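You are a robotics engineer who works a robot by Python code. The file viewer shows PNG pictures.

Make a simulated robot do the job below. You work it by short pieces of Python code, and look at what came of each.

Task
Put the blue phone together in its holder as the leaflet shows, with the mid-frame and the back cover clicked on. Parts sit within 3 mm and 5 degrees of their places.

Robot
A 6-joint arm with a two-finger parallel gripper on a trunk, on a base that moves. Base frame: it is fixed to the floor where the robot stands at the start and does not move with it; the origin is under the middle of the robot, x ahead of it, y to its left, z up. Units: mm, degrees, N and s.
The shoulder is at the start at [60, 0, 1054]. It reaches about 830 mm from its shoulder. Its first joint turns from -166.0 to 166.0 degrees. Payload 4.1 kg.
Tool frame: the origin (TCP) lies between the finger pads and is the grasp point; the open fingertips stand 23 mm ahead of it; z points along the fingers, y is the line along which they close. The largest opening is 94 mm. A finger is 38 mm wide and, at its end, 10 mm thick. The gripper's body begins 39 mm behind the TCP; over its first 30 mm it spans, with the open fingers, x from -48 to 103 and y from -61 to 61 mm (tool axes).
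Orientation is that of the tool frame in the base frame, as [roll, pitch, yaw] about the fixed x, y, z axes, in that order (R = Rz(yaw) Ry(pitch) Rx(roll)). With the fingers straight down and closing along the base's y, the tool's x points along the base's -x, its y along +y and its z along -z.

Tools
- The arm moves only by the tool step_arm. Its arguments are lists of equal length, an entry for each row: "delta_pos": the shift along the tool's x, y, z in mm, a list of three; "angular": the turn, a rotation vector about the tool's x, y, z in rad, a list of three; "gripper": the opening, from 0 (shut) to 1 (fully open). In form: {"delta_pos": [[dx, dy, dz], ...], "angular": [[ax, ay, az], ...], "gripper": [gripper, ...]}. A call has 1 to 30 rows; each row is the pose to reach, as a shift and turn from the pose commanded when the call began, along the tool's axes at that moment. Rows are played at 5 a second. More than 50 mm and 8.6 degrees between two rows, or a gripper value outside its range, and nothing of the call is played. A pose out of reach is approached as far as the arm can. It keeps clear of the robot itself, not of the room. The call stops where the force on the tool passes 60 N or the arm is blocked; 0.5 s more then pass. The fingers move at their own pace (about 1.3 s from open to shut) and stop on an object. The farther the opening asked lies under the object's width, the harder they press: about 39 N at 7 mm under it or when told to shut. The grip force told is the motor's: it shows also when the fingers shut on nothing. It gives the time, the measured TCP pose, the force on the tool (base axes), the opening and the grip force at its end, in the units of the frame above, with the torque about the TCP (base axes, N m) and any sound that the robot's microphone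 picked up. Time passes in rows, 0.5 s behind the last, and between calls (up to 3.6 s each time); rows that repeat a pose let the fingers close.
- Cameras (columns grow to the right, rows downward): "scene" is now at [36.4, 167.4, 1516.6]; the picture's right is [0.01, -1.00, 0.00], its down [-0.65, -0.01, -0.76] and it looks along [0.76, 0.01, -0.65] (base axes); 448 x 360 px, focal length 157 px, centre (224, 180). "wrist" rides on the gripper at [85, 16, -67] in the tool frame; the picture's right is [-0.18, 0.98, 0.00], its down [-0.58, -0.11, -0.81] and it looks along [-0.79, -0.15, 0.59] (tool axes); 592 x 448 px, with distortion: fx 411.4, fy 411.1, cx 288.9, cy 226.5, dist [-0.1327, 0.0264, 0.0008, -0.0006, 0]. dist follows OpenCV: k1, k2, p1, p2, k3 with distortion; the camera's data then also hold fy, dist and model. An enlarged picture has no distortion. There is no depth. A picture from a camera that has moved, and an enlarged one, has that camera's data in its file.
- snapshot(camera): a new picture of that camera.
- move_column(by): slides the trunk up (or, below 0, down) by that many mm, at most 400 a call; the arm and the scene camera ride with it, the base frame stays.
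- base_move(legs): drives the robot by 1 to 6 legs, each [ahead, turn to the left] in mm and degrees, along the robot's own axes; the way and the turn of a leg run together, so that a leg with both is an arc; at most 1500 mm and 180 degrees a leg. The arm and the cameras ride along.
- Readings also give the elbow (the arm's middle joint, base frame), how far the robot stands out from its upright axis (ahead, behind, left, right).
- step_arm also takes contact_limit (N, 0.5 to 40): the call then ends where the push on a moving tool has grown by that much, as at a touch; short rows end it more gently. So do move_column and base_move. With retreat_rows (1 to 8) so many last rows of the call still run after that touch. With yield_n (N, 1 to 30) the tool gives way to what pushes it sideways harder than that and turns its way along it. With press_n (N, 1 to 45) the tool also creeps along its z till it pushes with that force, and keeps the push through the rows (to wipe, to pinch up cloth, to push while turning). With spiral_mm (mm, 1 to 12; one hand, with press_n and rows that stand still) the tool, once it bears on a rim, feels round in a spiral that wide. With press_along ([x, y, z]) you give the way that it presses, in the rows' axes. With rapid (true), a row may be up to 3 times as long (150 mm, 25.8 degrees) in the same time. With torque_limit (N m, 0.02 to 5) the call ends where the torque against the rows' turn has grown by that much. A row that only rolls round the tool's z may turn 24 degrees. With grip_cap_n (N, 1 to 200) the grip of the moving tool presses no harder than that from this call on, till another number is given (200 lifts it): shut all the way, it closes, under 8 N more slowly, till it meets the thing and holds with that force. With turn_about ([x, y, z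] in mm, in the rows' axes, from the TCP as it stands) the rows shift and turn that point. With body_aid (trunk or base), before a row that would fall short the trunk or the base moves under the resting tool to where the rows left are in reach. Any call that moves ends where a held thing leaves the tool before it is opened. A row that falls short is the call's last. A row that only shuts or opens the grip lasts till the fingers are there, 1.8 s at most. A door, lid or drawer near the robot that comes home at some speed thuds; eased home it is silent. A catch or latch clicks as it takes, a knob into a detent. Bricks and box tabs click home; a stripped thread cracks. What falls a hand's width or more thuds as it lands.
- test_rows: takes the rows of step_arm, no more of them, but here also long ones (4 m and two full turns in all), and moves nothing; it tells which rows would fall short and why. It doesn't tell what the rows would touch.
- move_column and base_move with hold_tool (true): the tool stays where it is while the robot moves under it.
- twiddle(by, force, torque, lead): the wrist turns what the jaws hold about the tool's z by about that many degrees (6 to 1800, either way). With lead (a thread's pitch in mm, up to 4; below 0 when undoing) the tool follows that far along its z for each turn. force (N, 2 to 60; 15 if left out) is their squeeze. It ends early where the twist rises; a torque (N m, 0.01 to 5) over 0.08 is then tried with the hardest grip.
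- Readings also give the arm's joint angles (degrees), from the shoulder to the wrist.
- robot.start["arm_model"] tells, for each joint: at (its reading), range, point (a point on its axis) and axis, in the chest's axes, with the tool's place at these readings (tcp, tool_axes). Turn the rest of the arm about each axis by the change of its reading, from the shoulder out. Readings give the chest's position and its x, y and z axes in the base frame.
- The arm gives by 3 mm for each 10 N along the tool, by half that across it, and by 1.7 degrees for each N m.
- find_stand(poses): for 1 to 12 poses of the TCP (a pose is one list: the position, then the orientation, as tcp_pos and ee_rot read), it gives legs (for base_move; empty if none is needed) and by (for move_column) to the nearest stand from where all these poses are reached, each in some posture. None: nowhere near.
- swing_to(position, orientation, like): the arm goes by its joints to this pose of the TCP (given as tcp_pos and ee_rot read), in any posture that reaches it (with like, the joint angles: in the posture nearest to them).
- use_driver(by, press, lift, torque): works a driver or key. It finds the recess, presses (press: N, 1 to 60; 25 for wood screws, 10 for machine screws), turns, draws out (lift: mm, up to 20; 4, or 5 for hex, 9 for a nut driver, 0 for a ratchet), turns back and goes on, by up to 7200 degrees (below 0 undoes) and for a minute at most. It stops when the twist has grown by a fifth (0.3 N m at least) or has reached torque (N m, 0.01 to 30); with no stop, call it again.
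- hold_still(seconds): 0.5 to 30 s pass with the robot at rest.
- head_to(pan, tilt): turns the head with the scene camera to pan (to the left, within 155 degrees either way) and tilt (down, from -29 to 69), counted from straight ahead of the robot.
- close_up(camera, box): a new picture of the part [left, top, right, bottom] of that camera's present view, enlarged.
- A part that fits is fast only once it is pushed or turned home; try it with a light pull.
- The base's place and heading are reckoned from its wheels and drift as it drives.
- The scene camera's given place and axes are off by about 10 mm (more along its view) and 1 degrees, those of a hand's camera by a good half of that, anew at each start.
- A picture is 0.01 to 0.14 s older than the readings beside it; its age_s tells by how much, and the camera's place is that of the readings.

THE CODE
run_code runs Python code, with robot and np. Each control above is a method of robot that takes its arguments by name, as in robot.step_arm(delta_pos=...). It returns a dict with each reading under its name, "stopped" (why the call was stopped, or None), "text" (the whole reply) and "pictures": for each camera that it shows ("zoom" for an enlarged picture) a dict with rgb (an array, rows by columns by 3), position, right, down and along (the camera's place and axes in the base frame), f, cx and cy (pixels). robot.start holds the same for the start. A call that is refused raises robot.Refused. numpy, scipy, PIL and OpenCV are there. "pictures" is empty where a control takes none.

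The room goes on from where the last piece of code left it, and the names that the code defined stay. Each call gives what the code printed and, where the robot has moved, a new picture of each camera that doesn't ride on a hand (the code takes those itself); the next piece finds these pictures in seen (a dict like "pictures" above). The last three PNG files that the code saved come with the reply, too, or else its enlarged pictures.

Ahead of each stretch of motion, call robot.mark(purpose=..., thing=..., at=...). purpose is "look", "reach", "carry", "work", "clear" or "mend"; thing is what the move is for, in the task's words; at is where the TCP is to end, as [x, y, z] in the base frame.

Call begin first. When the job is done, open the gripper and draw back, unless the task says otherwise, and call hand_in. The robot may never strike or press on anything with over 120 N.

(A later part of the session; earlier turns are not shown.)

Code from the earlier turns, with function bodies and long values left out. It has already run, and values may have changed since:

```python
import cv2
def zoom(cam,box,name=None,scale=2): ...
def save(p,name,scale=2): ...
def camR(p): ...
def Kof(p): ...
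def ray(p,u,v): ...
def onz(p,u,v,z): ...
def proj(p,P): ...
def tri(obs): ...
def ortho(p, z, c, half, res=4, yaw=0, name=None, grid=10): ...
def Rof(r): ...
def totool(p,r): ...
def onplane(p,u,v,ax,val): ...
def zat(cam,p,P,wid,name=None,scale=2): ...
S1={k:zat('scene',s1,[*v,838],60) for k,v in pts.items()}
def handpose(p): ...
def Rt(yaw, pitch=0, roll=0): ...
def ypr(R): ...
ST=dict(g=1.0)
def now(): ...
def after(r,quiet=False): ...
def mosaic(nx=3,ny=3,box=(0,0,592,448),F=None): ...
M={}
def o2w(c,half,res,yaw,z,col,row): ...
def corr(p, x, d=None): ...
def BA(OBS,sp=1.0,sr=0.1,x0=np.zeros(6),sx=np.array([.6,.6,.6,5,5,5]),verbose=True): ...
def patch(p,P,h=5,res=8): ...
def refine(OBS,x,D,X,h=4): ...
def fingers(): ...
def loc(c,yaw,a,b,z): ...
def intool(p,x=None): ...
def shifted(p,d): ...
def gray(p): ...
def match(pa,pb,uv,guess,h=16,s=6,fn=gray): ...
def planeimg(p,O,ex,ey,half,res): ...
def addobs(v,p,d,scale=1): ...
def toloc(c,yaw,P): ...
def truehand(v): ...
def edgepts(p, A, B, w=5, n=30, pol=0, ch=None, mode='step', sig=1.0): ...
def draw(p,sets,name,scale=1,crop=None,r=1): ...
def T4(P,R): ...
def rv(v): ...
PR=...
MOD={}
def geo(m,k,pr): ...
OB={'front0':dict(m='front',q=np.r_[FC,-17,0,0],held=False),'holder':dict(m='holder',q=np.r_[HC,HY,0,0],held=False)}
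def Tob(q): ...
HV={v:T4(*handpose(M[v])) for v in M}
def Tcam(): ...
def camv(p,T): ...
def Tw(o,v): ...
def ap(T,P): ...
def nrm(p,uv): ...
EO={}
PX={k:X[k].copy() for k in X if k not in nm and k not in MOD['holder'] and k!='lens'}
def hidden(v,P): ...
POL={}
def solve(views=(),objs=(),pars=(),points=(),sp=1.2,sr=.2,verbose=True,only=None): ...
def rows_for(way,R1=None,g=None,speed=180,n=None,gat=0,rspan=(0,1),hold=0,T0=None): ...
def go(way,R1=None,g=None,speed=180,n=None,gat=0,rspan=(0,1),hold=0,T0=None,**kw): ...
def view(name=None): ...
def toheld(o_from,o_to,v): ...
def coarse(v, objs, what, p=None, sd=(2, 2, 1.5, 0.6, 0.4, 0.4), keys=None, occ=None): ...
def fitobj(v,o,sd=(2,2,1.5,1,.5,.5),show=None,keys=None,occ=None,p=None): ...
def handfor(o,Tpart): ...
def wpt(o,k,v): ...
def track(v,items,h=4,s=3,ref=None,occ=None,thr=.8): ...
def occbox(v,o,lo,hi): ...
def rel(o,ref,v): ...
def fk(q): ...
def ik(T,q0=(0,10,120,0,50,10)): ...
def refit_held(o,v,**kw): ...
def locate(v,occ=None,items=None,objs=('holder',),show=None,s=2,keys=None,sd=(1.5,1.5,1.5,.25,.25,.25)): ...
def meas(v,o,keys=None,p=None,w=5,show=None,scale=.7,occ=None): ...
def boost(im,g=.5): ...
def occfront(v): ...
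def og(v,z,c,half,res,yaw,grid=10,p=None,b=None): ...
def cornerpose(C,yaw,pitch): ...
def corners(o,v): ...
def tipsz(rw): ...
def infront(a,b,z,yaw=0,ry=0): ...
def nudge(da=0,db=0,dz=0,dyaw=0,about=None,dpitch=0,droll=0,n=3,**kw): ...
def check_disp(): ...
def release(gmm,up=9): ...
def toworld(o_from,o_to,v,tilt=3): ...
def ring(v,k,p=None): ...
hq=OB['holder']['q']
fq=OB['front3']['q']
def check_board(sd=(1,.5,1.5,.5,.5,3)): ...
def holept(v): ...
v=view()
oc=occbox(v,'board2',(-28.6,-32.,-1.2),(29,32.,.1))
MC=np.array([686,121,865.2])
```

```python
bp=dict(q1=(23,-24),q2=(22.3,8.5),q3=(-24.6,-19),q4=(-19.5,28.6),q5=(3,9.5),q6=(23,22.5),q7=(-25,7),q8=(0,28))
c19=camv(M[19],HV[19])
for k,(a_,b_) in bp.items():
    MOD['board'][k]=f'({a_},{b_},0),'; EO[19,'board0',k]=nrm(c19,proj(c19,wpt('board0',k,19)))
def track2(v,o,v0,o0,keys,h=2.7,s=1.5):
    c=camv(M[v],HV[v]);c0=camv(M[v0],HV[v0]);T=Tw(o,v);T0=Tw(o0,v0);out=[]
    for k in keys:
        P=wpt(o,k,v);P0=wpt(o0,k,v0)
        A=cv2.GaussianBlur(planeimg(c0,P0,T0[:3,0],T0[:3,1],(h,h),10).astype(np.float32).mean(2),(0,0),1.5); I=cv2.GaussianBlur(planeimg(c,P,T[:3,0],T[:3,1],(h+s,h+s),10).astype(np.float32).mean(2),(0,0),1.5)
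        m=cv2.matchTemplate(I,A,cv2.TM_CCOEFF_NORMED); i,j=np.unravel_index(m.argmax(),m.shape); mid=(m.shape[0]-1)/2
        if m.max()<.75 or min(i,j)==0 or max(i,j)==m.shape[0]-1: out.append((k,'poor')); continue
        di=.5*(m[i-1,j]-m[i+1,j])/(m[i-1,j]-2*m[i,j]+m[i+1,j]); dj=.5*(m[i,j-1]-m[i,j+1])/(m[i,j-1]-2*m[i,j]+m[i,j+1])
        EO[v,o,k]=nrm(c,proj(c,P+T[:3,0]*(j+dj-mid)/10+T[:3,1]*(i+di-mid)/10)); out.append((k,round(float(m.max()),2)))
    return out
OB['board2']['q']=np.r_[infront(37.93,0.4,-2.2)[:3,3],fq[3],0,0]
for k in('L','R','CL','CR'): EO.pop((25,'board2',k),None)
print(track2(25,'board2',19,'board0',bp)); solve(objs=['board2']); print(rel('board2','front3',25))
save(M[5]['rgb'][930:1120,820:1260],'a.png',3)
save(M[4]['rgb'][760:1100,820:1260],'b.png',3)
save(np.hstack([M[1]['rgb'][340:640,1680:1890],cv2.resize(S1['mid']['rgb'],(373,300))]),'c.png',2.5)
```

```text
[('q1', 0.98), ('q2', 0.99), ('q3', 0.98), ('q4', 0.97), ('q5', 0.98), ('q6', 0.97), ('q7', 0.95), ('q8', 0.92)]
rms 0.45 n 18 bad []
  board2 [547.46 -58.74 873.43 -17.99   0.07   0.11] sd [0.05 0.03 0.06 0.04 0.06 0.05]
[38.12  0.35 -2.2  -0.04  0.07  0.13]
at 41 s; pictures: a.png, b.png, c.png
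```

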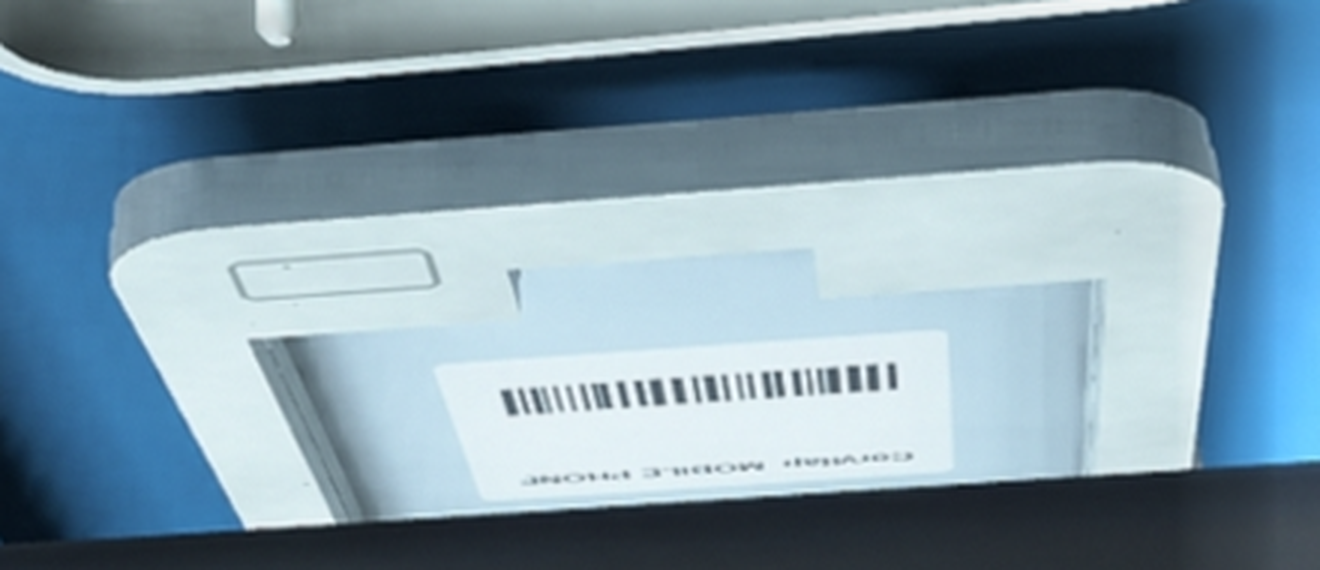

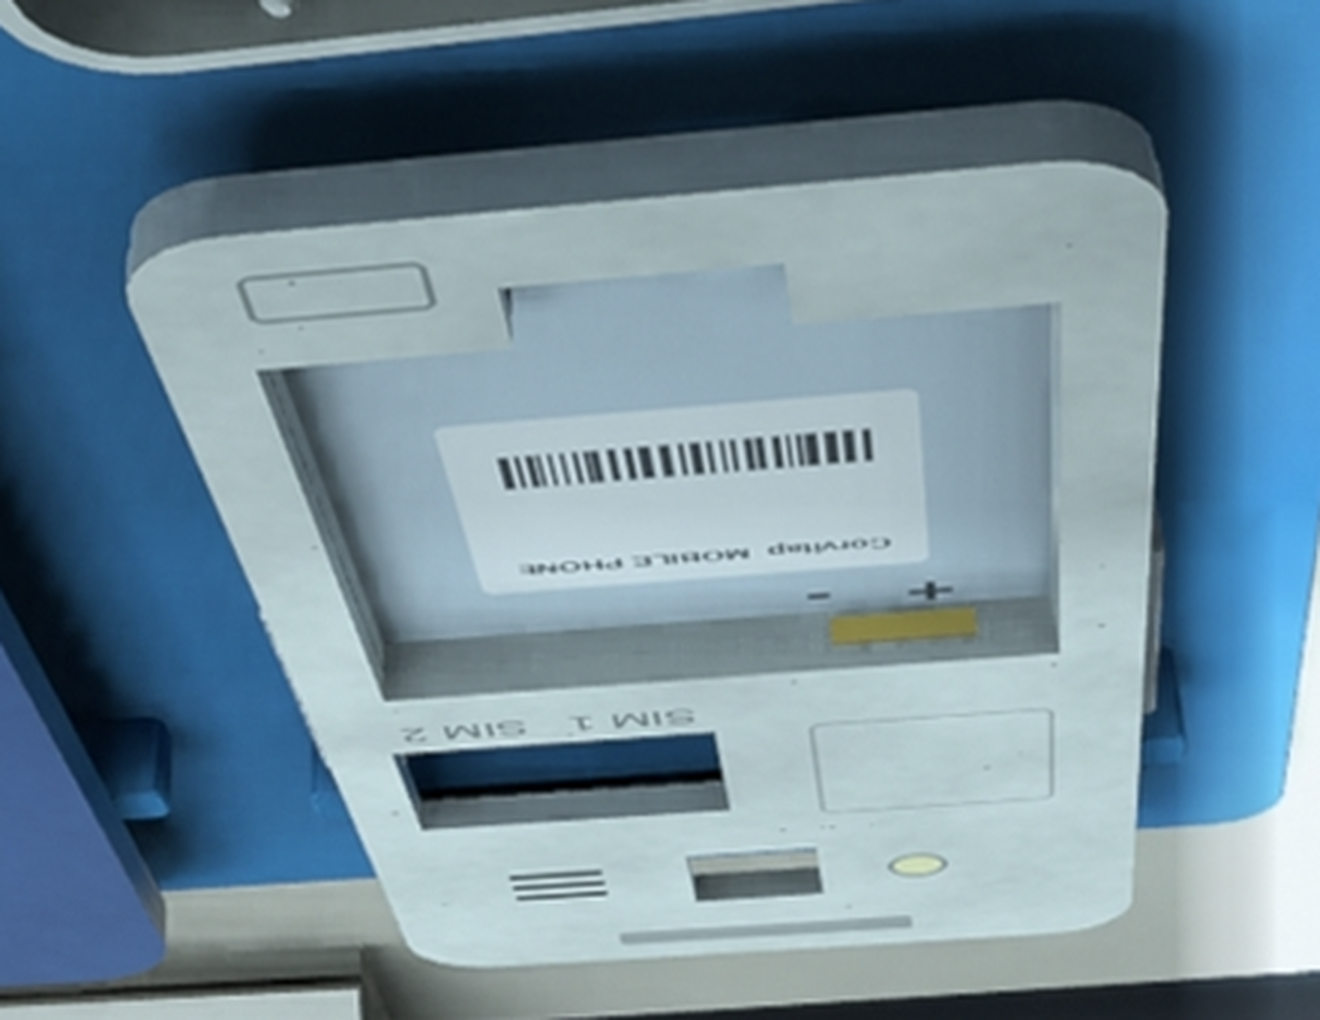

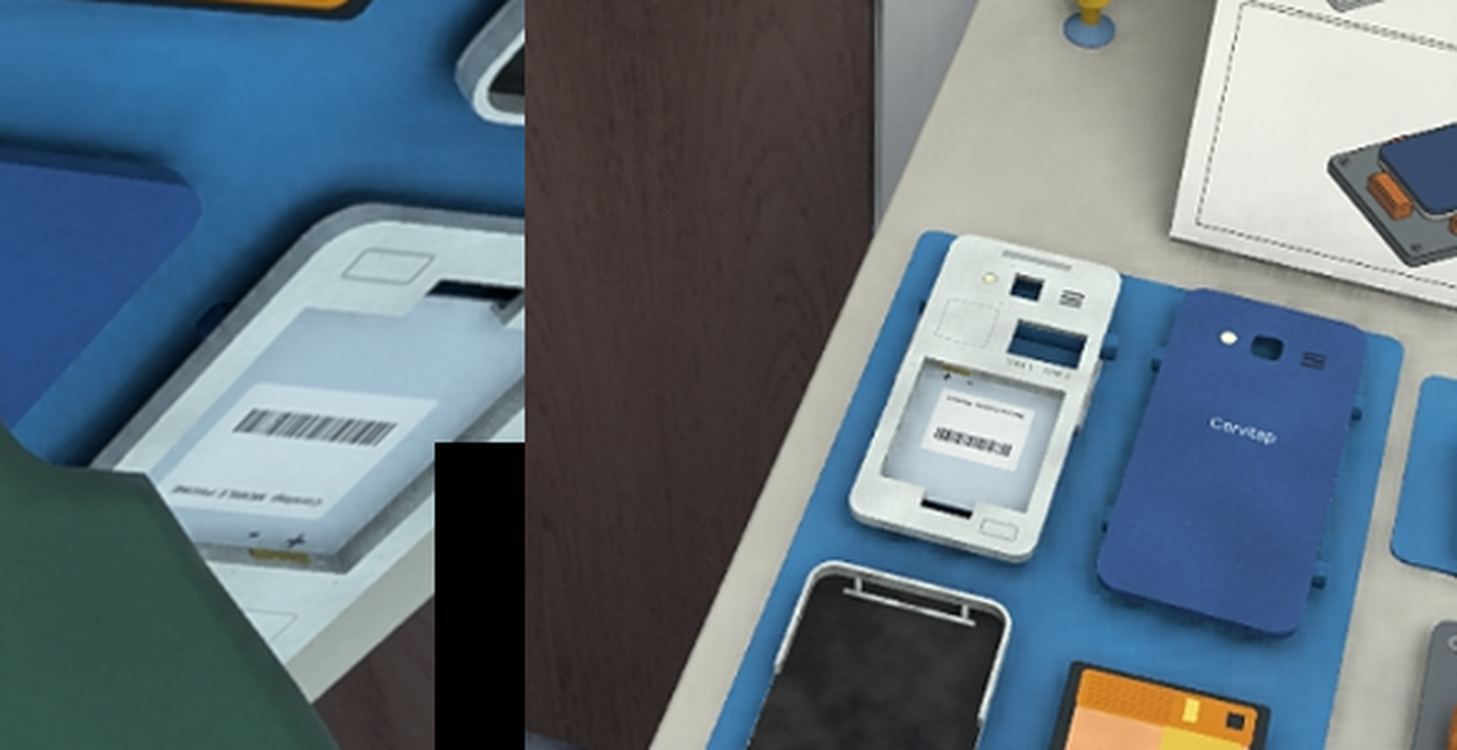

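```python
PR.update(mW=32.3,mL=67.3,mb0=-50.,mb1=5.,mbW=25.8,ms0=16.,ms1=32.5,msL=-.8,msR=-26.6,mc0=42.3,mc1=53.5,mcW=5.5)
MOD['mid']=dict(Ln='(-57,mW,0),(-14,mW,0)',Lf='(34,mW,0),(57,mW,0)',Rn='(-57,-mW,0),(-14,-mW,0)',Rf='(34,-mW,0),(57,-mW,0)',N='(-mL,-23,0),(-mL,23,0)',F='(mL,-23,0),(mL,23,0)',
 b0a='(mb0,-24,0),(mb0,-11,0)',b0b='(mb0,11,0),(mb0,24,0)',b1='(mb1,-24,0),(mb1,24,0)',bL='(-48,mbW,0),(3,mbW,0)',bR='(-48,-mbW,0),(3,-mbW,0)',
 s0='(ms0,-25,0),(ms0,-2,0)',s1='(ms1,-25,0),(ms1,-2,0)',sL='(17,msL,0),(31,msL,0)',sR='(17,msR,0),(31,msR,0)',c0='(mc0,-4.5,0),(mc0,4.5,0)',c1='(mc1,-4.5,0),(mc1,4.5,0)',cL='(43,mcW,0),(52.5,mcW,0)',cR='(43,-mcW,0),(52.5,-mcW,0)')
A_,B_=np.array([1,0,0]),np.array([0,1,0])
for k,d_ in dict(Ln=-B_,Lf=-B_,Rn=B_,Rf=B_,N=A_,F=-A_,b1=A_,bL=B_,bR=-B_,s0=-A_,s1=A_,sL=B_,sR=-B_,c0=-A_,c1=A_,cL=B_,cR=-B_).items(): POL['mid',k]=tuple(d_)
OB['mid0']=dict(m='mid',held=False,q=np.r_[loc(MC,-18.3,21.3,.5,865.3),-18.1,0,0])
MP=[k for k in PR if k[0]=='m']
for vv in(1,3,4,5): print(meas(vv,'mid0',w=3))
solve(objs=['mid0'],pars=MP)
mq=OB['mid0']['q']; ST['T']=HV[25].copy()
Tg=T4(loc(mq,mq[3],3,0,mq[2]-3.2+23),Rt(mq[3])); Th=Tg.copy(); Th[2,3]+=11
P0=ST['T'][:3,3]; way=[P0+[0,0,36],Th[:3,3]+[0,0,34],Th[:3,3]]
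rw=rows_for(way,Th[:3,:3],77/94.4,150,rspan=(.2,.85)); print(robot.test_rows(**rw)['text']); print(toloc(hq,hq[3],tipsz(rw)).reshape(-1,6))
print(toloc(mq,mq[3],np.array([onz(camv(M[3],HV[3]),u_/.7,v_/.7,863.2) for u_,v_ in((668,600),(697,722))])))
```

```text
['Rn', 'N', 'b0a', 'bR']
['Ln', 'Lf', 'Rn', 'Rf', 'N', 'F', 'b0a', 'b0b', 'b1', 'bL', 'bR', 's0', 's1', 'sL', 'sR', 'c0', 'c1']
['Ln', 'Lf', 'Rn', 'Rf', 'N', 'b0a', 'b0b', 'b1', 'bL', 'bR', 's0', 's1', 'sL', 'sR', 'c0', 'c1']
['Ln', 'Rn', 'N', 'b0a', 'b0b', 'bL', 'bR']
rms 1.42 n 44 bad [(4, 'mid0', 'bL', [11.1, 0.5])]
  mid0 [706.73 114.7  864.99 -18.02   0.01   0.01] sd [0.12 0.04 0.04 0.02 0.02 0.02]
  {'mW': 32.4, 'mL': 67.54, 'mb0': -50.09, 'mb1': 5.0, 'mbW': 25.94, 'ms0': 15.9, 'ms1': 32.48, 'msL': -1.16, 'msR': -26.91, 'mc0': 42.51, 'mc1': 53.54, 'mcW': 5.5}
every row is in reach
[[ 22.83   0.   876.02 -14.21   0.07 884.5 ]
 [ 23.08   0.41 886.41 -13.97   0.47 894.89]
 [ 28.14   8.76 898.16  -8.9    8.82 906.64]
 [ 38.75  25.99 903.14   1.65  26.05 911.37]
 [ 51.82  46.79 905.46  14.58  46.85 913.03]
 [ 66.49  69.89 906.67  29.07  69.94 913.26]
 [ 82.1   94.32 907.15  44.49  94.37 912.55]
 [ 98.03 119.19 907.11  60.25 119.23 911.21]
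 [113.65 143.6  906.55  75.75 143.64 909.36]
 [128.34 166.66 905.25  90.38 166.69 906.9 ]
 [141.48 187.39 902.82 103.49 187.43 903.55]
 [152.24 204.57 897.92 114.24 204.6  898.07]
 [157.8  213.61 886.88 119.8  213.64 886.88]
 [158.12 214.14 876.5  120.12 214.17 876.5 ]
 [158.12 214.14 872.79 120.12 214.17 872.79]]
[[-57.21 -53.79 863.2 ]
 [ 58.3  -55.33 863.2 ]]
at 41 s; pictures: scene
```

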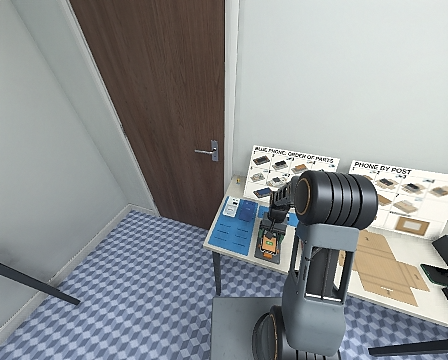

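```python
EO.pop((4,'mid0','bL'))
robot.mark(purpose='reach',thing='mid-frame',at=Tg[:3,3].tolist())
go(way,Th[:3,:3],76/94.4,150,rspan=(.2,.85))
v=view(); locate(v,objs=('mid0',),show='a.png',items=[(None,k) for k in PX],sd=(2,2,2,.3,.3,.3)); solve([v],['mid0'],MP); print(corners('mid0',v)); mq=OB['mid0']['q']
zl=zoom('wrist',[190,120,290,220],'b.png',1.6); zr=zoom('wrist',[340,100,440,200],'c.png',1.6)
```

```text
t: 44.1 | tcp_pos: [710.9, 113.9, 896.4] | ee_rot: [-179.8, -0.1, 162.0] | contact_force: [0.7, -0.3, 0.7] | torque: [-0.01, -0.03, -0.01] | grip_width: 75.7 | grip_force: 0.0
   hand [709.2  114.36 896.28] [-18.1   -0.09  -0.05]
   rows 15 stopped None read-cmd [-0.33  0.5   0.71] [ 0.01 -0.27  0.17]
coarse (array([ 1.21, -0.5 , -0.52,  0.03, -0.04,  0.09]), 0.5, 36)
[('bar', 0.98, [0.0, 0.0]), ('corv', 0.96, [-0.1, -0.2])]
rms 2.49 n 19 bad [(26, 'mid0', 'F', [-1.4, -3.7]), (26, 'mid0', 'bL', [5.0, 4.2]), (26, 'mid0', 's0', [-6.7, -6.4]), (26, 'mid0', 'sL', [-3.8, -4.0])]
 view 26 [710.41 113.84 895.71] [-18.04  -0.15  -0.09] -read [ 1.21 -0.52 -0.57] -cmd [ 0.88 -0.03  0.13] [ 0.07 -0.33  0.13] sd [0.02 0.03 0.03]
rms 1.12 n 62 bad [(3, 'mid0', 'sL', [3.6, 2.7]), (26, 'mid0', 'bL', [5.2, 4.5])]
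 view 26 [710.44 113.83 895.71] [-18.03  -0.16  -0.08] -read [ 1.24 -0.53 -0.57] -cmd [ 0.91 -0.04  0.14] [ 0.08 -0.34  0.14] sd [0.04 0.03 0.04]
  mid0 [706.68 114.73 864.98 -18.01   0.01   0.  ] sd [0.07 0.03 0.03 0.02 0.02 0.02]
  {'mW': 32.4, 'mL': 67.45, 'mb0': -49.99, 'mb1': 5.09, 'mbW': 25.94, 'ms0': 15.73, 'ms1': 32.6, 'msL': -1.07, 'msR': -26.98, 'mc0': 42.64, 'mc1': 53.69, 'mcW': 5.56}
[[ 22.81  38.12   7.62]
 [ 22.78 -37.58   7.74]
 [-15.19  38.13   7.73]
 [-15.22 -37.57   7.84]]
at 44 s; pictures: scene, a.png, b.png, c.png
```

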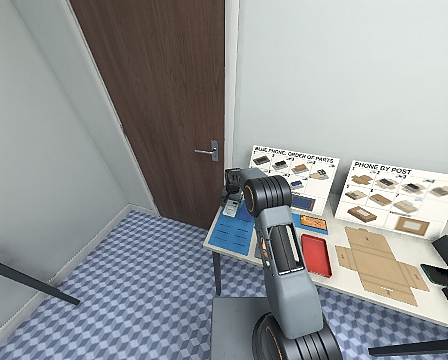

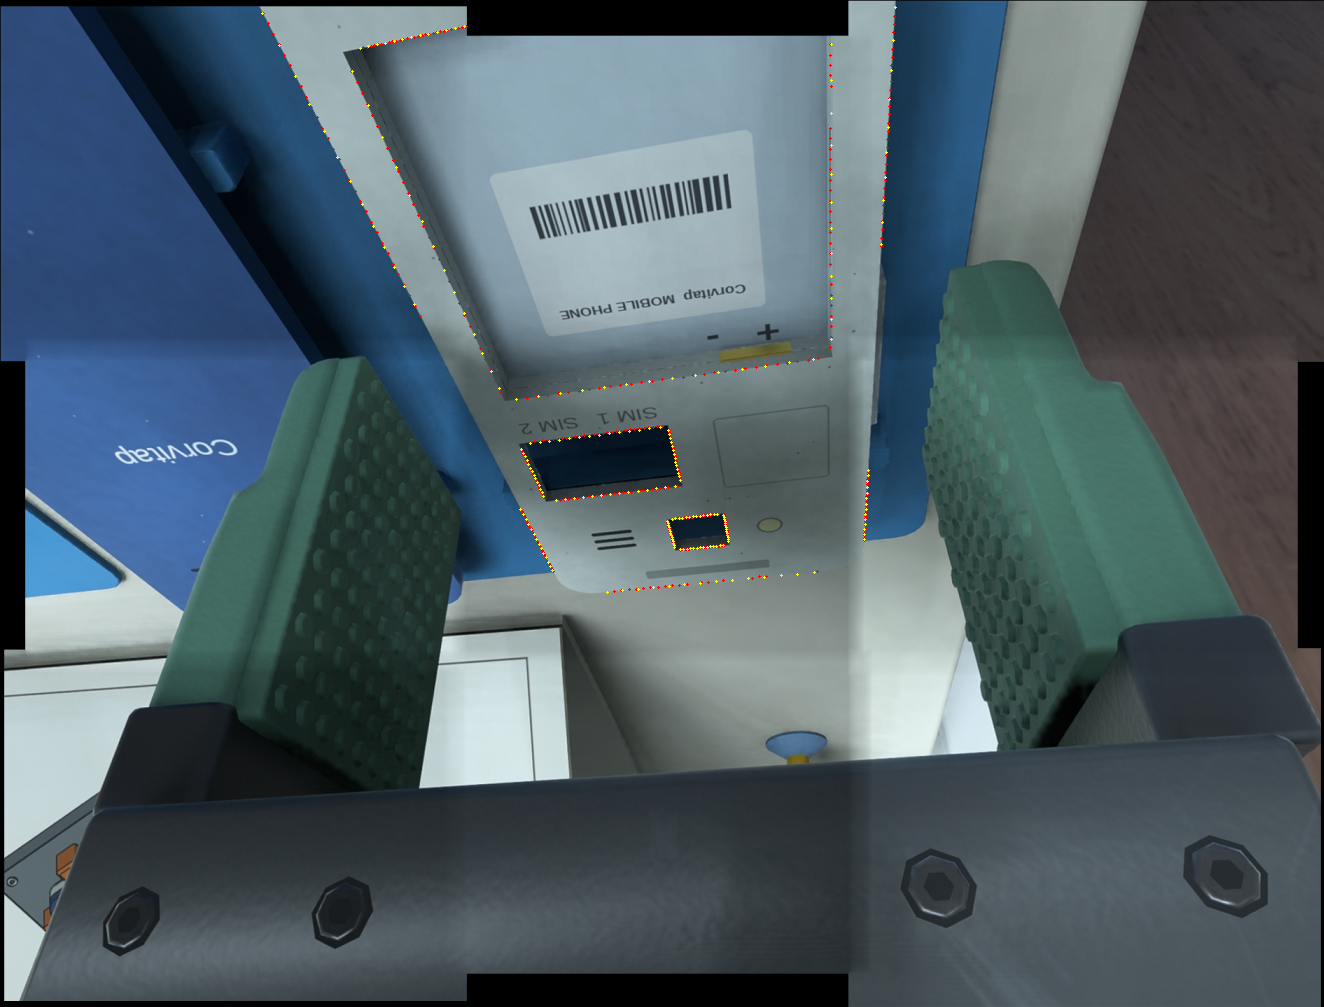

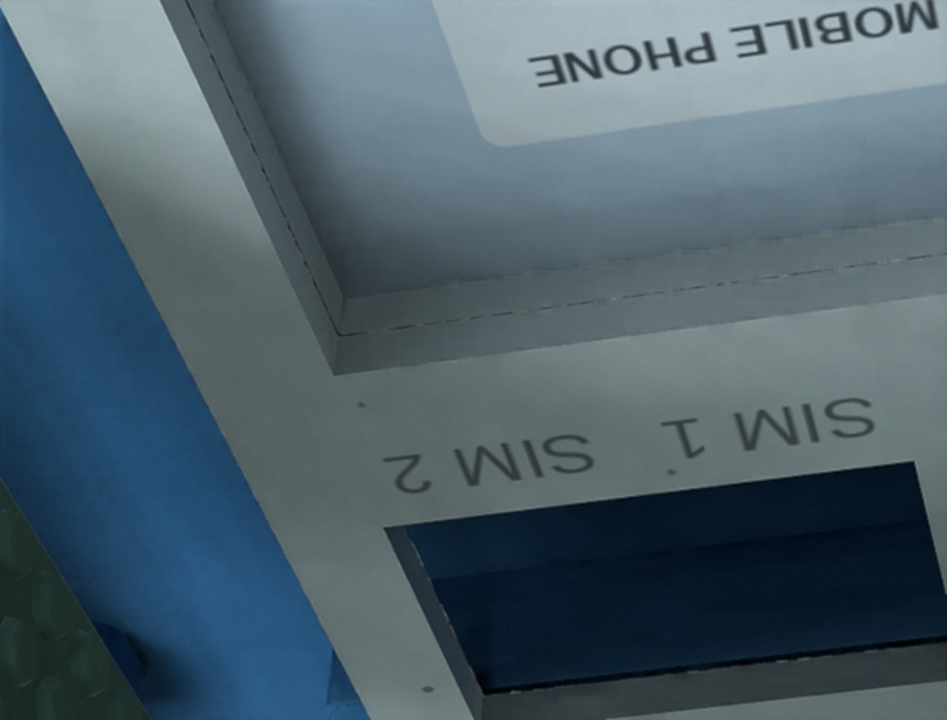

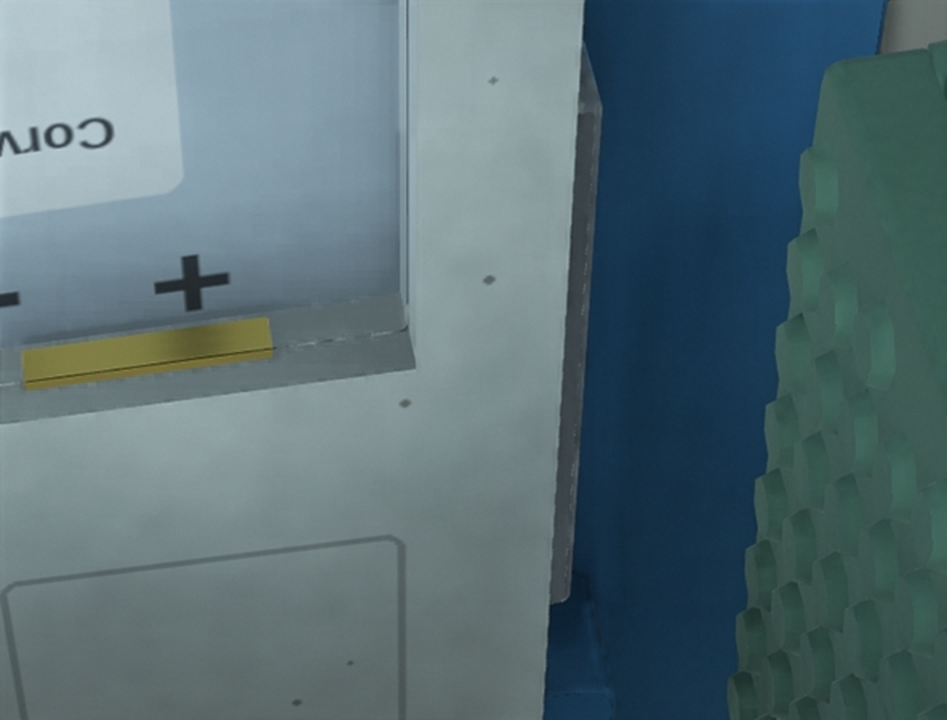

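```python
def inobj(p,v,o):
    return camv(p,np.linalg.inv(Tw(o,v))@HV[v])
c=inobj(zr,26,'mid0')
for uv in((601,112),(569,600),(584,43)):
    print([onplane(c,uv[0]/1.6,uv[1]/1.6,1,b_) for b_ in(33.8,34,34.2)])
print(onplane(c,408/1.6,328/1.6,2,-2),onplane(c,400/1.6,292/1.6,2,-4.8))
c=inobj(zl,26,'mid0'); print(onplane(c,340/1.6,335/1.6,2,-2),onplane(c,345/1.6,297/1.6,2,-4.8),onplane(c,484/1.6,694/1.6,0,32.6))
print(PX['bar'],mq)
c=inobj(M[3],3,'mid0'); save(M[3]['rgb'][890:1010,1020:1100],'a.png',8)
c5=inobj(M[5],5,'mid0'); print(onplane(c5,820+660/3,930+121/3,0,-67.45))
c4=inobj(M[4],4,'mid0'); print([onplane(c4,820+u_/3,760+v_/3,1,34) for u_,v_ in((1163,545),(1157,710))])
print(tri([(c4,820+1157/3,760+712/3),(inobj(zr,26,'mid0'),569/1.6,600/1.6)]),tri([(c4,820+1164/3,760+545/3),(inobj(zr,26,'mid0'),601/1.6,112/1.6)]))
save(np.ascontiguousarray(M[1]['rgb'][850:1010,1030:1370][::-1,::-1]),'b.png',4)
```

```text
[array([-5.63, 33.8 , -2.37]), array([-4.84, 34.  , -3.3 ]), array([-4.05, 34.2 , -4.24])]
[array([24.45, 33.8 , -2.37]), array([25.54, 34.  , -3.3 ]), array([26.63, 34.2 , -4.23])]
[array([-5.91, 33.8 , -6.49]), array([-5.12, 34.  , -7.46]), array([-4.33, 34.2 , -8.43])]
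[ 4.5  25.98 -2.  ] [ 4.94 26.   -4.8 ]
[  4.52 -25.76  -2.  ] [  4.86 -25.91  -4.8 ] [ 32.6  -27.04  -2.67]
[685.19 121.95 860.09] [706.68 114.73 864.98 -18.01   0.01   0.  ]
[-67.45   1.12  -4.43]
[array([-4.58, 34.  , -3.79]), array([23.27, 34.  , -2.39])]
(array([25.3 , 34.05, -3.07]), [0.1, 0.1]) (array([-4.35, 34.11, -3.89]), [0.0, 0.0])
at 44 s; pictures: a.png, b.png
```

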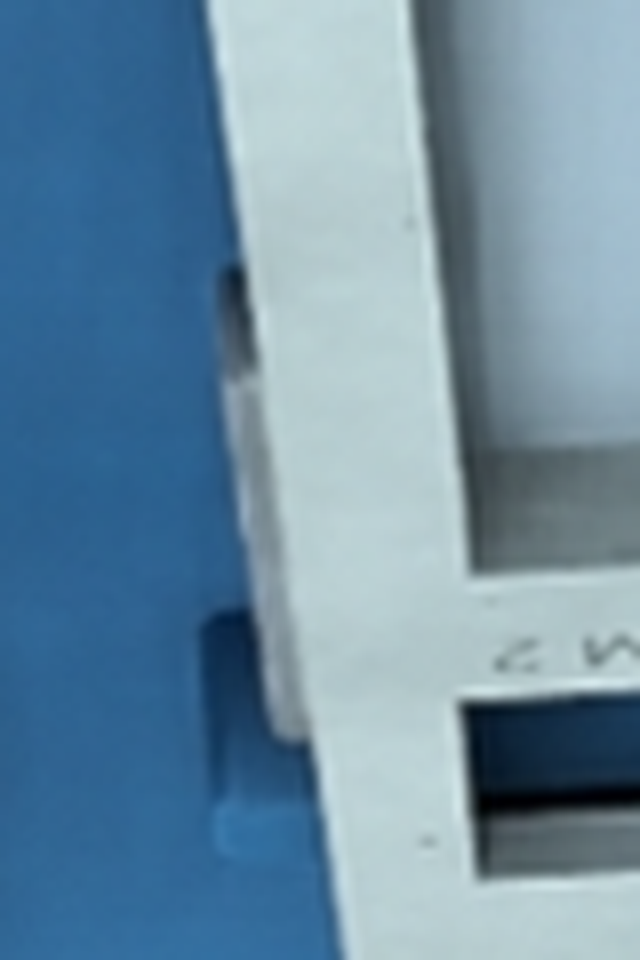

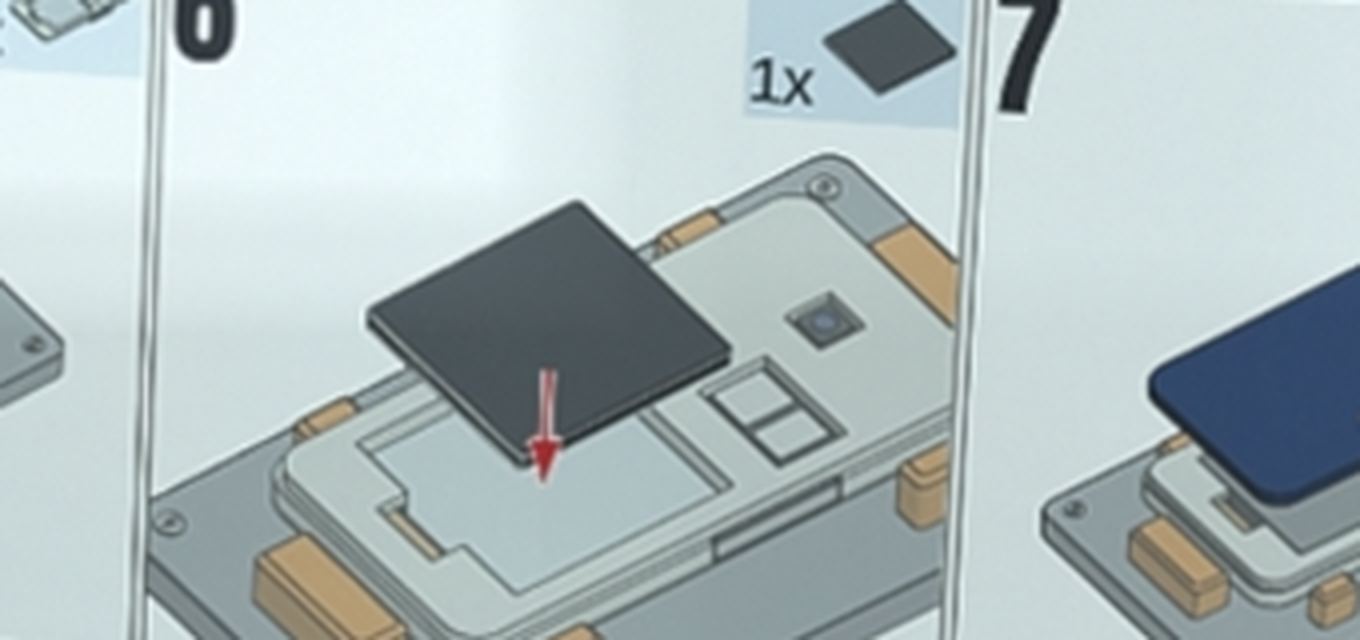

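```python
ST['T']=HV[26].copy()
Tg=cornerpose(loc(mq,mq[3],16,0,mq[2]-6.2),mq[3],-10)
robot.mark(purpose='reach',thing='mid-frame',at=Tg[:3,3].tolist())
go([Tg[:3,3]],Tg[:3,:3],n=6,rspan=(0,.7))
v=view(); locate(v,objs=('mid0',),show='a.png',items=[(None,k) for k in PX]); print(corners('mid0',v))
```

```text
t: 45.7 | tcp_pos: [707.8, 114.9, 884.1] | ee_rot: [-179.9, -9.7, 162.0] | contact_force: [-0.6, 0.4, 0.1] | torque: [0.01, 0.0, 0.01] | grip_width: 75.7 | grip_force: 0.1
   hand [705.9  114.78 884.39] [-17.98  -9.92  -0.11]
   rows 6 stopped None read-cmd [-1.14  0.45 -0.19] [ 0.14 -0.26  0.04]
coarse (array([ 0.57, -0.22, -0.1 , -0.04, -0.07,  0.  ]), 0.53, 38)
[('bar', 0.99, [0.0, 0.0]), ('rect', 'poor', 0.33)]
rms 2.01 n 19 bad [(27, 'mid0', 'F', [1.6, -7.7]), (27, 'mid0', 'bL', [5.4, 5.6])]
 view 27 [706.45 114.52 884.29] [-18.04  -9.87  -0.14] -read [ 0.55 -0.26 -0.1 ] -cmd [-0.59  0.19 -0.28] [ 0.07 -0.22  0.  ] sd [0.02 0.03 0.03]
[[ 14.62  37.51  -6.7 ]
 [ 14.62 -38.19  -6.5 ]
 [-22.81  37.53  -0.19]
 [-22.82 -38.17   0.01]]
at 46 s; pictures: scene, a.png
```

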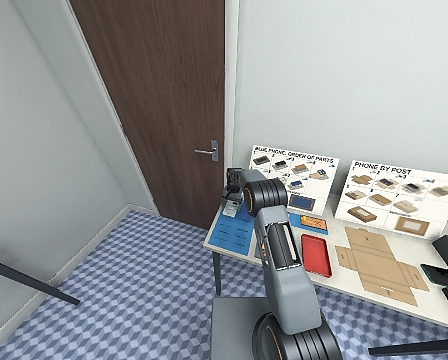

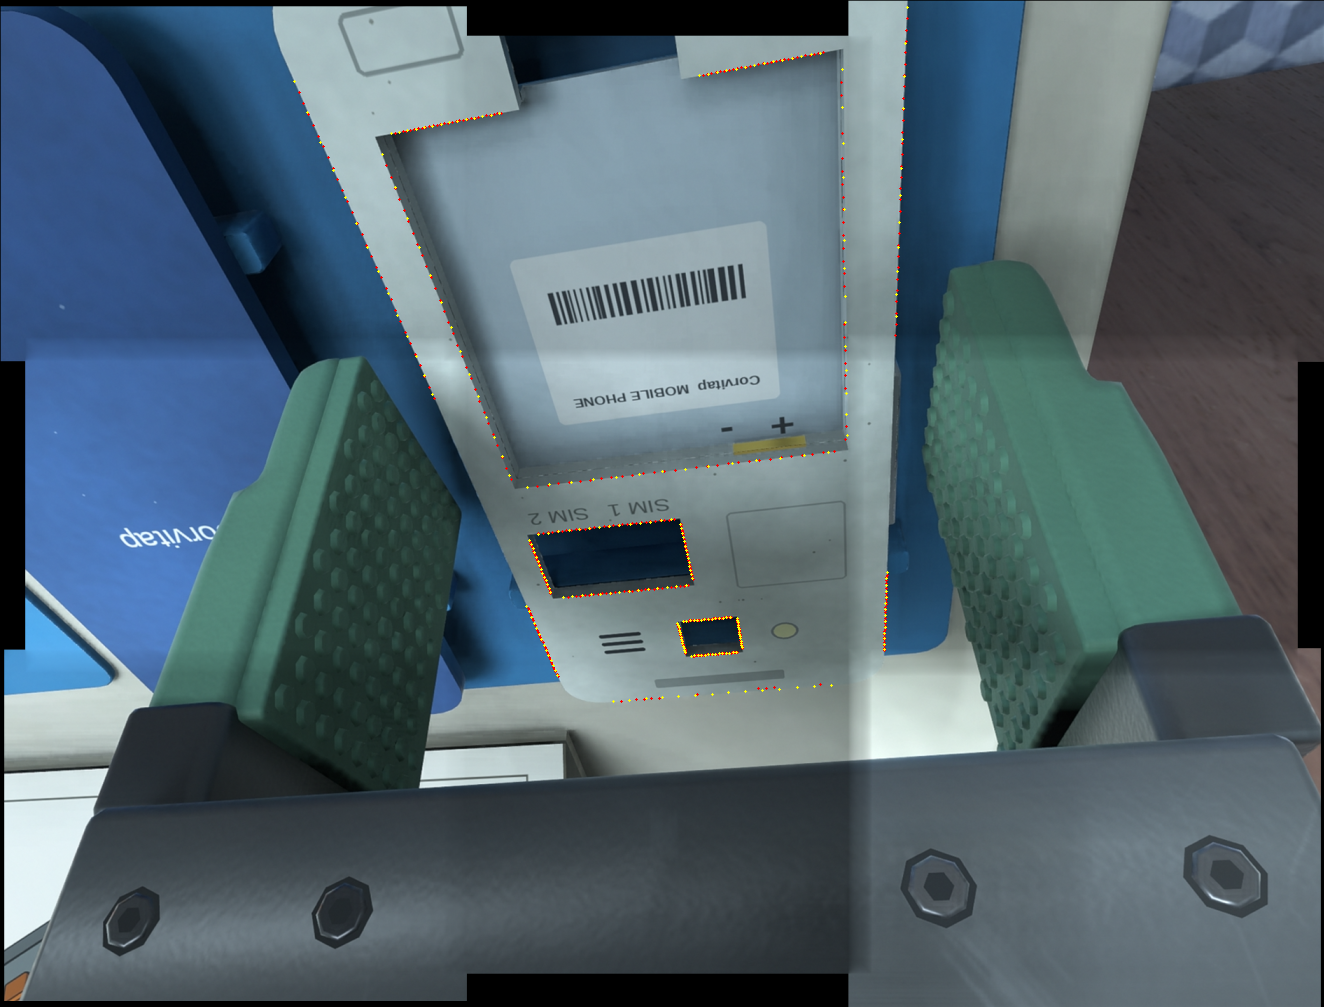

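```python
for k in list(EO):
    if k[1]=='mid0' and k[2]=='bL': del EO[k]
EO.pop((27,'mid0','F')); del MOD['mid']['bL']
PR.update(mlz=-4.85,ml0=-30.,ml1=-3.,mlW=16.8)
go([ST['T'][:3,3]],None,g=59/94.4,n=1,hold=2,grip_cap_n=28)
v=view(); toheld('mid0','mid1',v); print(OB['mid1']['q']); OB['mid1']['tilt']=1000; OB['mid1']['q'][1]=0
fitobj(v,'mid1',show='a.png'); print(corners('mid1',v))
```

```text
t: 47.6 | tcp_pos: [707.8, 115.0, 884.1] | ee_rot: [-179.9, -9.7, 162.0] | contact_force: [-0.2, -0.9, -0.2] | mean force: [0.14, -0.19, 0.25] | torque: [0.0, 0.01, 0.0] | grip_width: 66.8 | grip_force: 23.1
   hand [705.79 114.89 884.28] [-17.98  -9.92  -0.1 ]
   rows 3 stopped None read-cmd [-1.25  0.56 -0.29] [ 0.14 -0.27  0.04]
[  4.21   0.16 -18.86  -0.03   0.12  -9.92]
coarse (array([-0.67,  0.15, -0.03,  0.03, -0.09,  0.05]), 0.54, 35)
rms 0.98 n 16 bad []
  mid1 [  3.56   0.17 -18.91  -0.02  -0.03  -9.87] sd [0.02 0.01 0.02 0.02 0.06 0.02]
[[ 14.51  33.23  -6.66]
 [ 14.52 -33.57  -6.7 ]
 [-22.93  33.22  -0.15]
 [-22.92 -33.58  -0.18]]
at 48 s; pictures: scene, a.png
```

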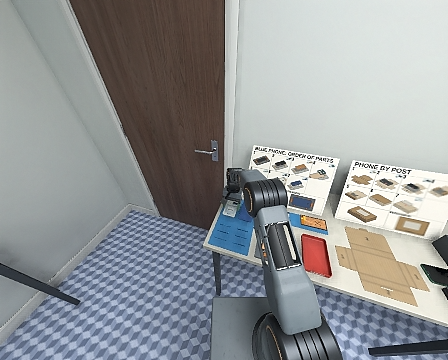

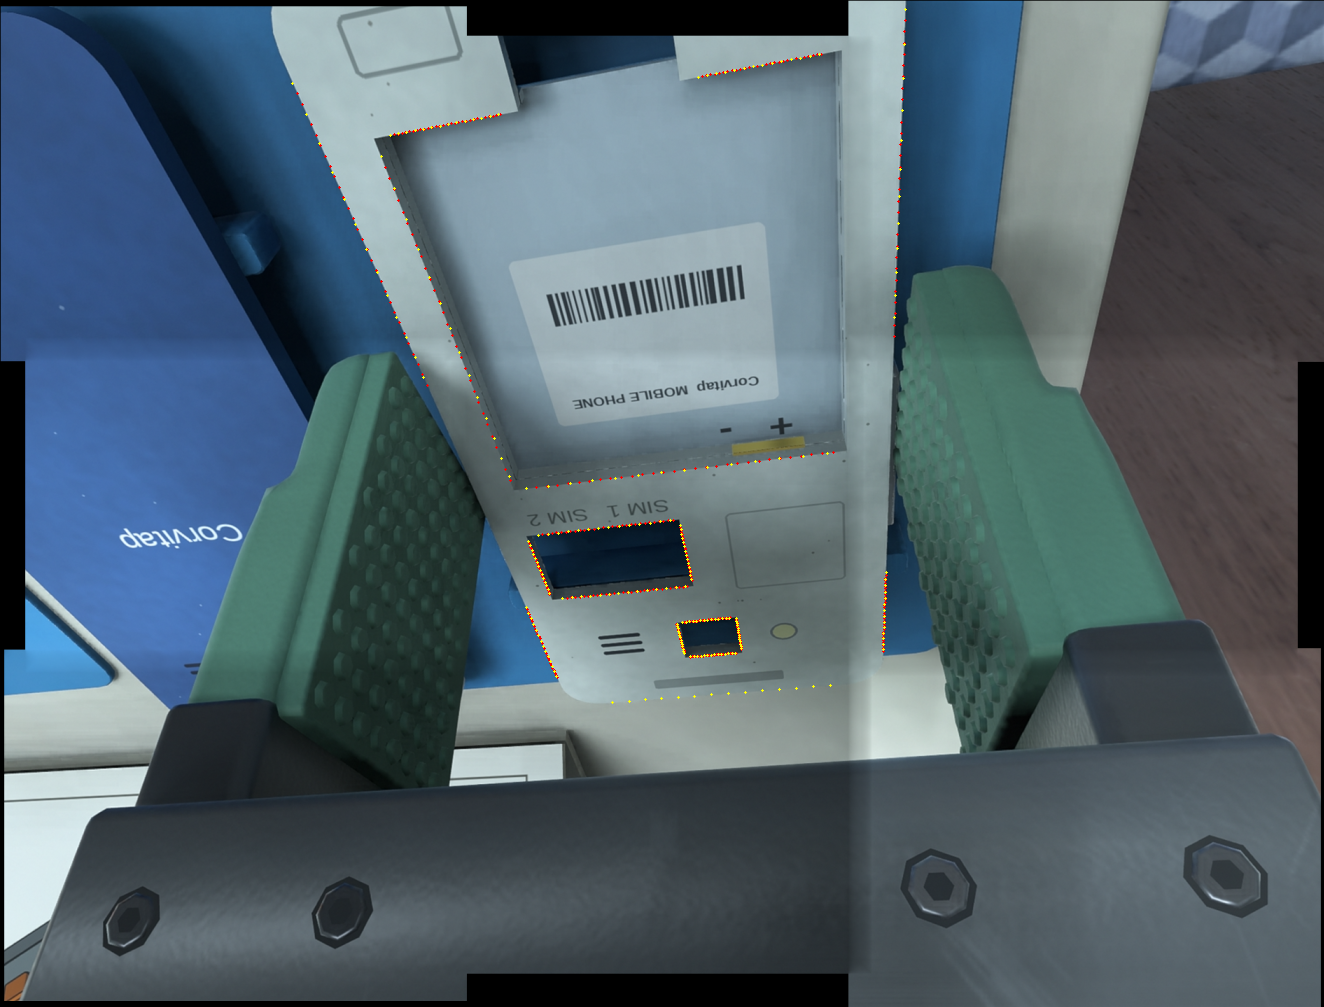

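```python
Tt=handfor('mid1',infront(0,0,17)); P0=ST['T'][:3,3]
robot.mark(purpose='carry',thing='mid-frame onto the front frame',at=handfor('mid1',infront(0,0,3))[:3,3].tolist())
way=[P0+[0,0,58],Tt[:3,3]+[0,0,28],Tt[:3,3]]
go(way,Tt[:3,:3],speed=130,rspan=(.2,.8))
def check_mid(sd=(.5,.3,.5,.3,.3,1),refit=True,front='front3'):
    v=view()
    if refit: refit_held('mid1',v,sd=sd,keys=[k for k in MOD['mid'] if k[0] not in 'NF'])
    oc=occbox(v,'mid1',(-68,-33,-5),(68,33,.3))
    locate(v,oc,objs=('holder',front),keys={'holder':['pL','pR','gFL','gFR','gNL','gNR','pF','pF2','gF']},show='a.png',items=[]); print(rel('mid1',front,v)); return v
v=check_mid(sd=(1,.5,1,.5,.5,2.5))
```

```text
t: 51.7 | tcp_pos: [513.7, -47.4, 911.7] | ee_rot: [-179.8, -9.7, 162.0] | contact_force: [-0.3, 0.8, -0.1] | torque: [-0.02, 0.0, 0.02] | grip_width: 66.8 | grip_force: 22.8
   hand [512.02 -48.09 911.78] [-17.99  -9.83  -0.03]
   rows 18 stopped None read-cmd [ 0.48 -0.63  0.12] [ 0.08 -0.23 -0.02]
coarse (array([ 0.02, -0.  , -0.04,  0.01,  0.06,  0.01]), 0.51, 32)
rms 1.23 n 16 bad []
  mid1 [  3.57   0.17 -18.93  -0.01  -0.02  -9.87] sd [0.02 0.01 0.02 0.02 0.06 0.03]
coarse (array([ 0.4 ,  0.06,  0.44,  0.  ,  0.01, -0.02]), 0.52, 5)
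[]
rms 1.1 n 21 bad []
 view 29 [512.4  -47.92 912.41] [-18.03  -9.89  -0.04] -read [0.38 0.17 0.63] -cmd [ 0.86 -0.46  0.74] [ 0.04 -0.29 -0.03] sd [0.09 0.17 0.03]
[ 1.7  -0.   17.53 -0.08 -0.06  0.04]
at 52 s; pictures: scene, a.png
```

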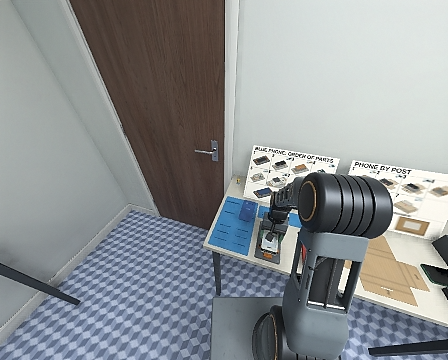

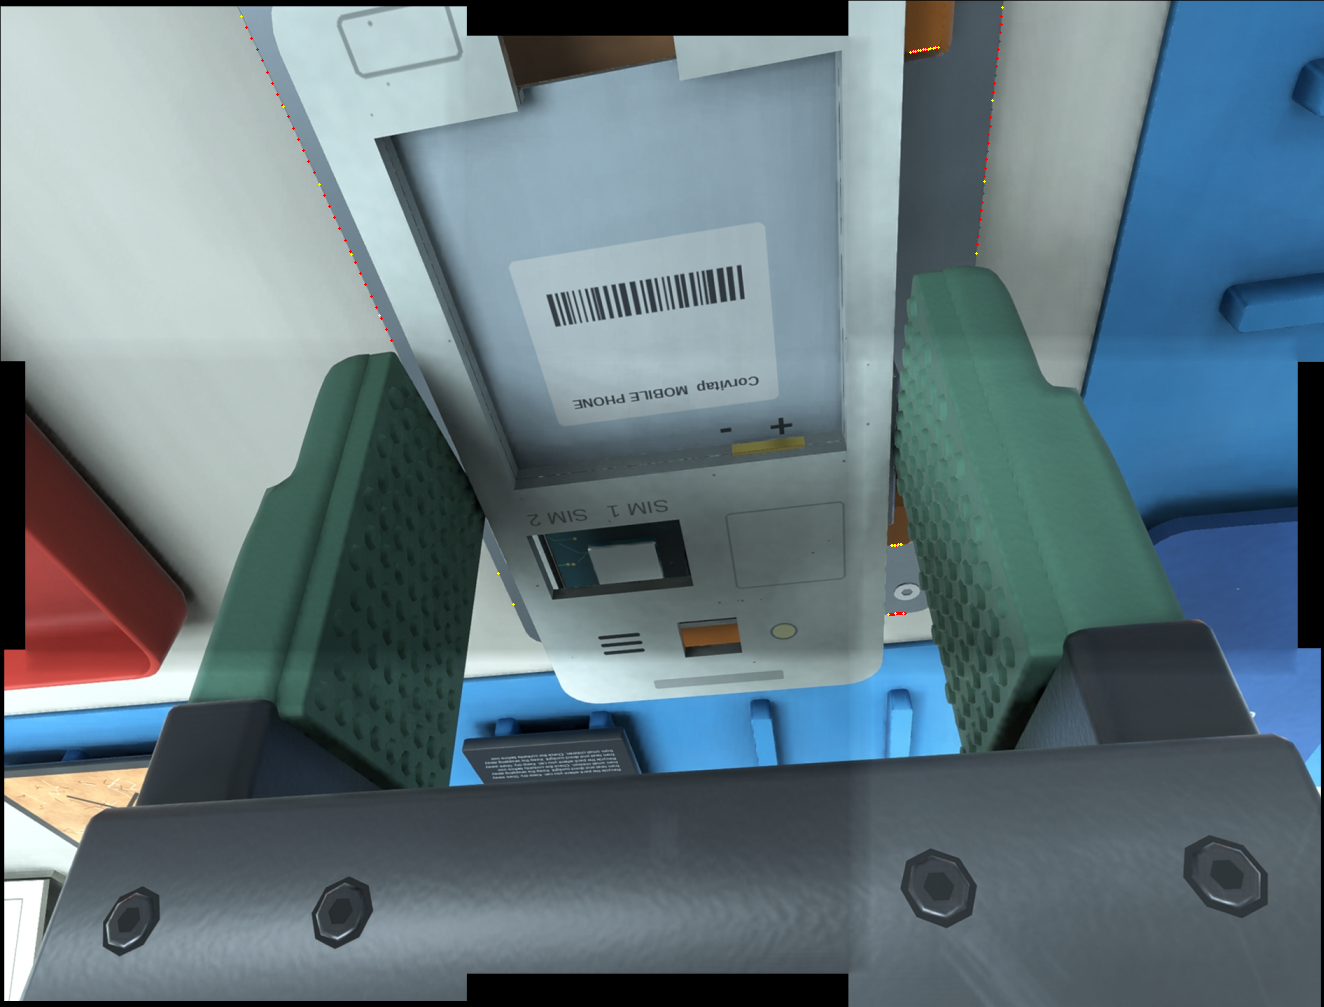

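```python
print(ring(v,'sFL')); solve([v]); ST['T']=HV[v].copy(); e=rel('mid1','front3',v); print(e)
nudge(-e[0],-e[1],8.3-e[2],-e[3],about=Tw('mid1',v)[:3,3],n=4)
v=check_mid(); print(ring(v,'sFL'),ring(v,'sFR')); solve([v]); ST['T']=HV[v].copy(); e=rel('mid1','front3',v); print(e)
```

```text
(29, 'sFL', 0.91, [-0.0625, -0.25])
rms 1.1 n 22 bad []
 view 29 [512.51 -47.8  912.39] [-17.95  -9.86  -0.11] -read [0.49 0.29 0.61] -cmd [ 0.97 -0.34  0.73] [ 0.12 -0.25 -0.1 ] sd [0.07 0.17 0.03]
[ 1.78  0.12 17.51  0.02 -0.13  0.01]
t: 52.8 | tcp_pos: [511.8, -48.0, 903.3] | ee_rot: [-179.9, -9.7, 162.0] | contact_force: [0.0, 0.6, 0.2] | torque: [-0.02, -0.01, -0.02] | grip_width: 66.8 | grip_force: 23.5
   hand [510.64 -47.59 902.74] [-18.04  -9.79  -0.05]
   rows 4 stopped None read-cmd [ 0.79 -0.58  0.3 ] [ 0.05 -0.18 -0.04]
coarse (array([-0.03, -0.02,  0.04,  0.  ,  0.06, -0.  ]), 0.51, 32)
rms 2.84 n 16 bad [(30, 'mid1', 's0', [10.5, 10.6])]
  mid1 [  3.57   0.17 -18.92  -0.02  -0.07  -9.88] sd [0.02 0.01 0.03 0.02 0.06 0.03]
coarse (array([-0.11, -0.19, -0.53,  0.01, -0.01,  0.04]), 0.54, 5)
[]
rms 2.44 n 22 bad [(30, 'mid1', 's0', [10.5, 10.6])]
 view 30 [510.68 -47.66 902.23] [-17.99  -9.82  -0.2 ] -read [ 0.04 -0.07 -0.51] -cmd [ 0.83 -0.65 -0.21] [ 0.1  -0.21 -0.19] sd [0.03 0.11 0.03]
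[ 0.01 -0.34  7.37 -0.01 -0.27 -0.04]
(30, 'sFL', 0.89, [0.0, -0.0625]) (30, 'sFR', 0.36, [0.25, -0.0625])
rms 2.39 n 23 bad [(30, 'mid1', 's0', [10.5, 10.6])]
 view 30 [510.67 -47.7  902.23] [-17.96  -9.83  -0.15] -read [ 0.03 -0.11 -0.51] -cmd [ 0.82 -0.69 -0.21] [ 0.13 -0.23 -0.14] sd [0.03 0.09 0.03]
[ 0.01 -0.37  7.36  0.01 -0.22 -0.03]
at 53 s; pictures: scene, a.png
```

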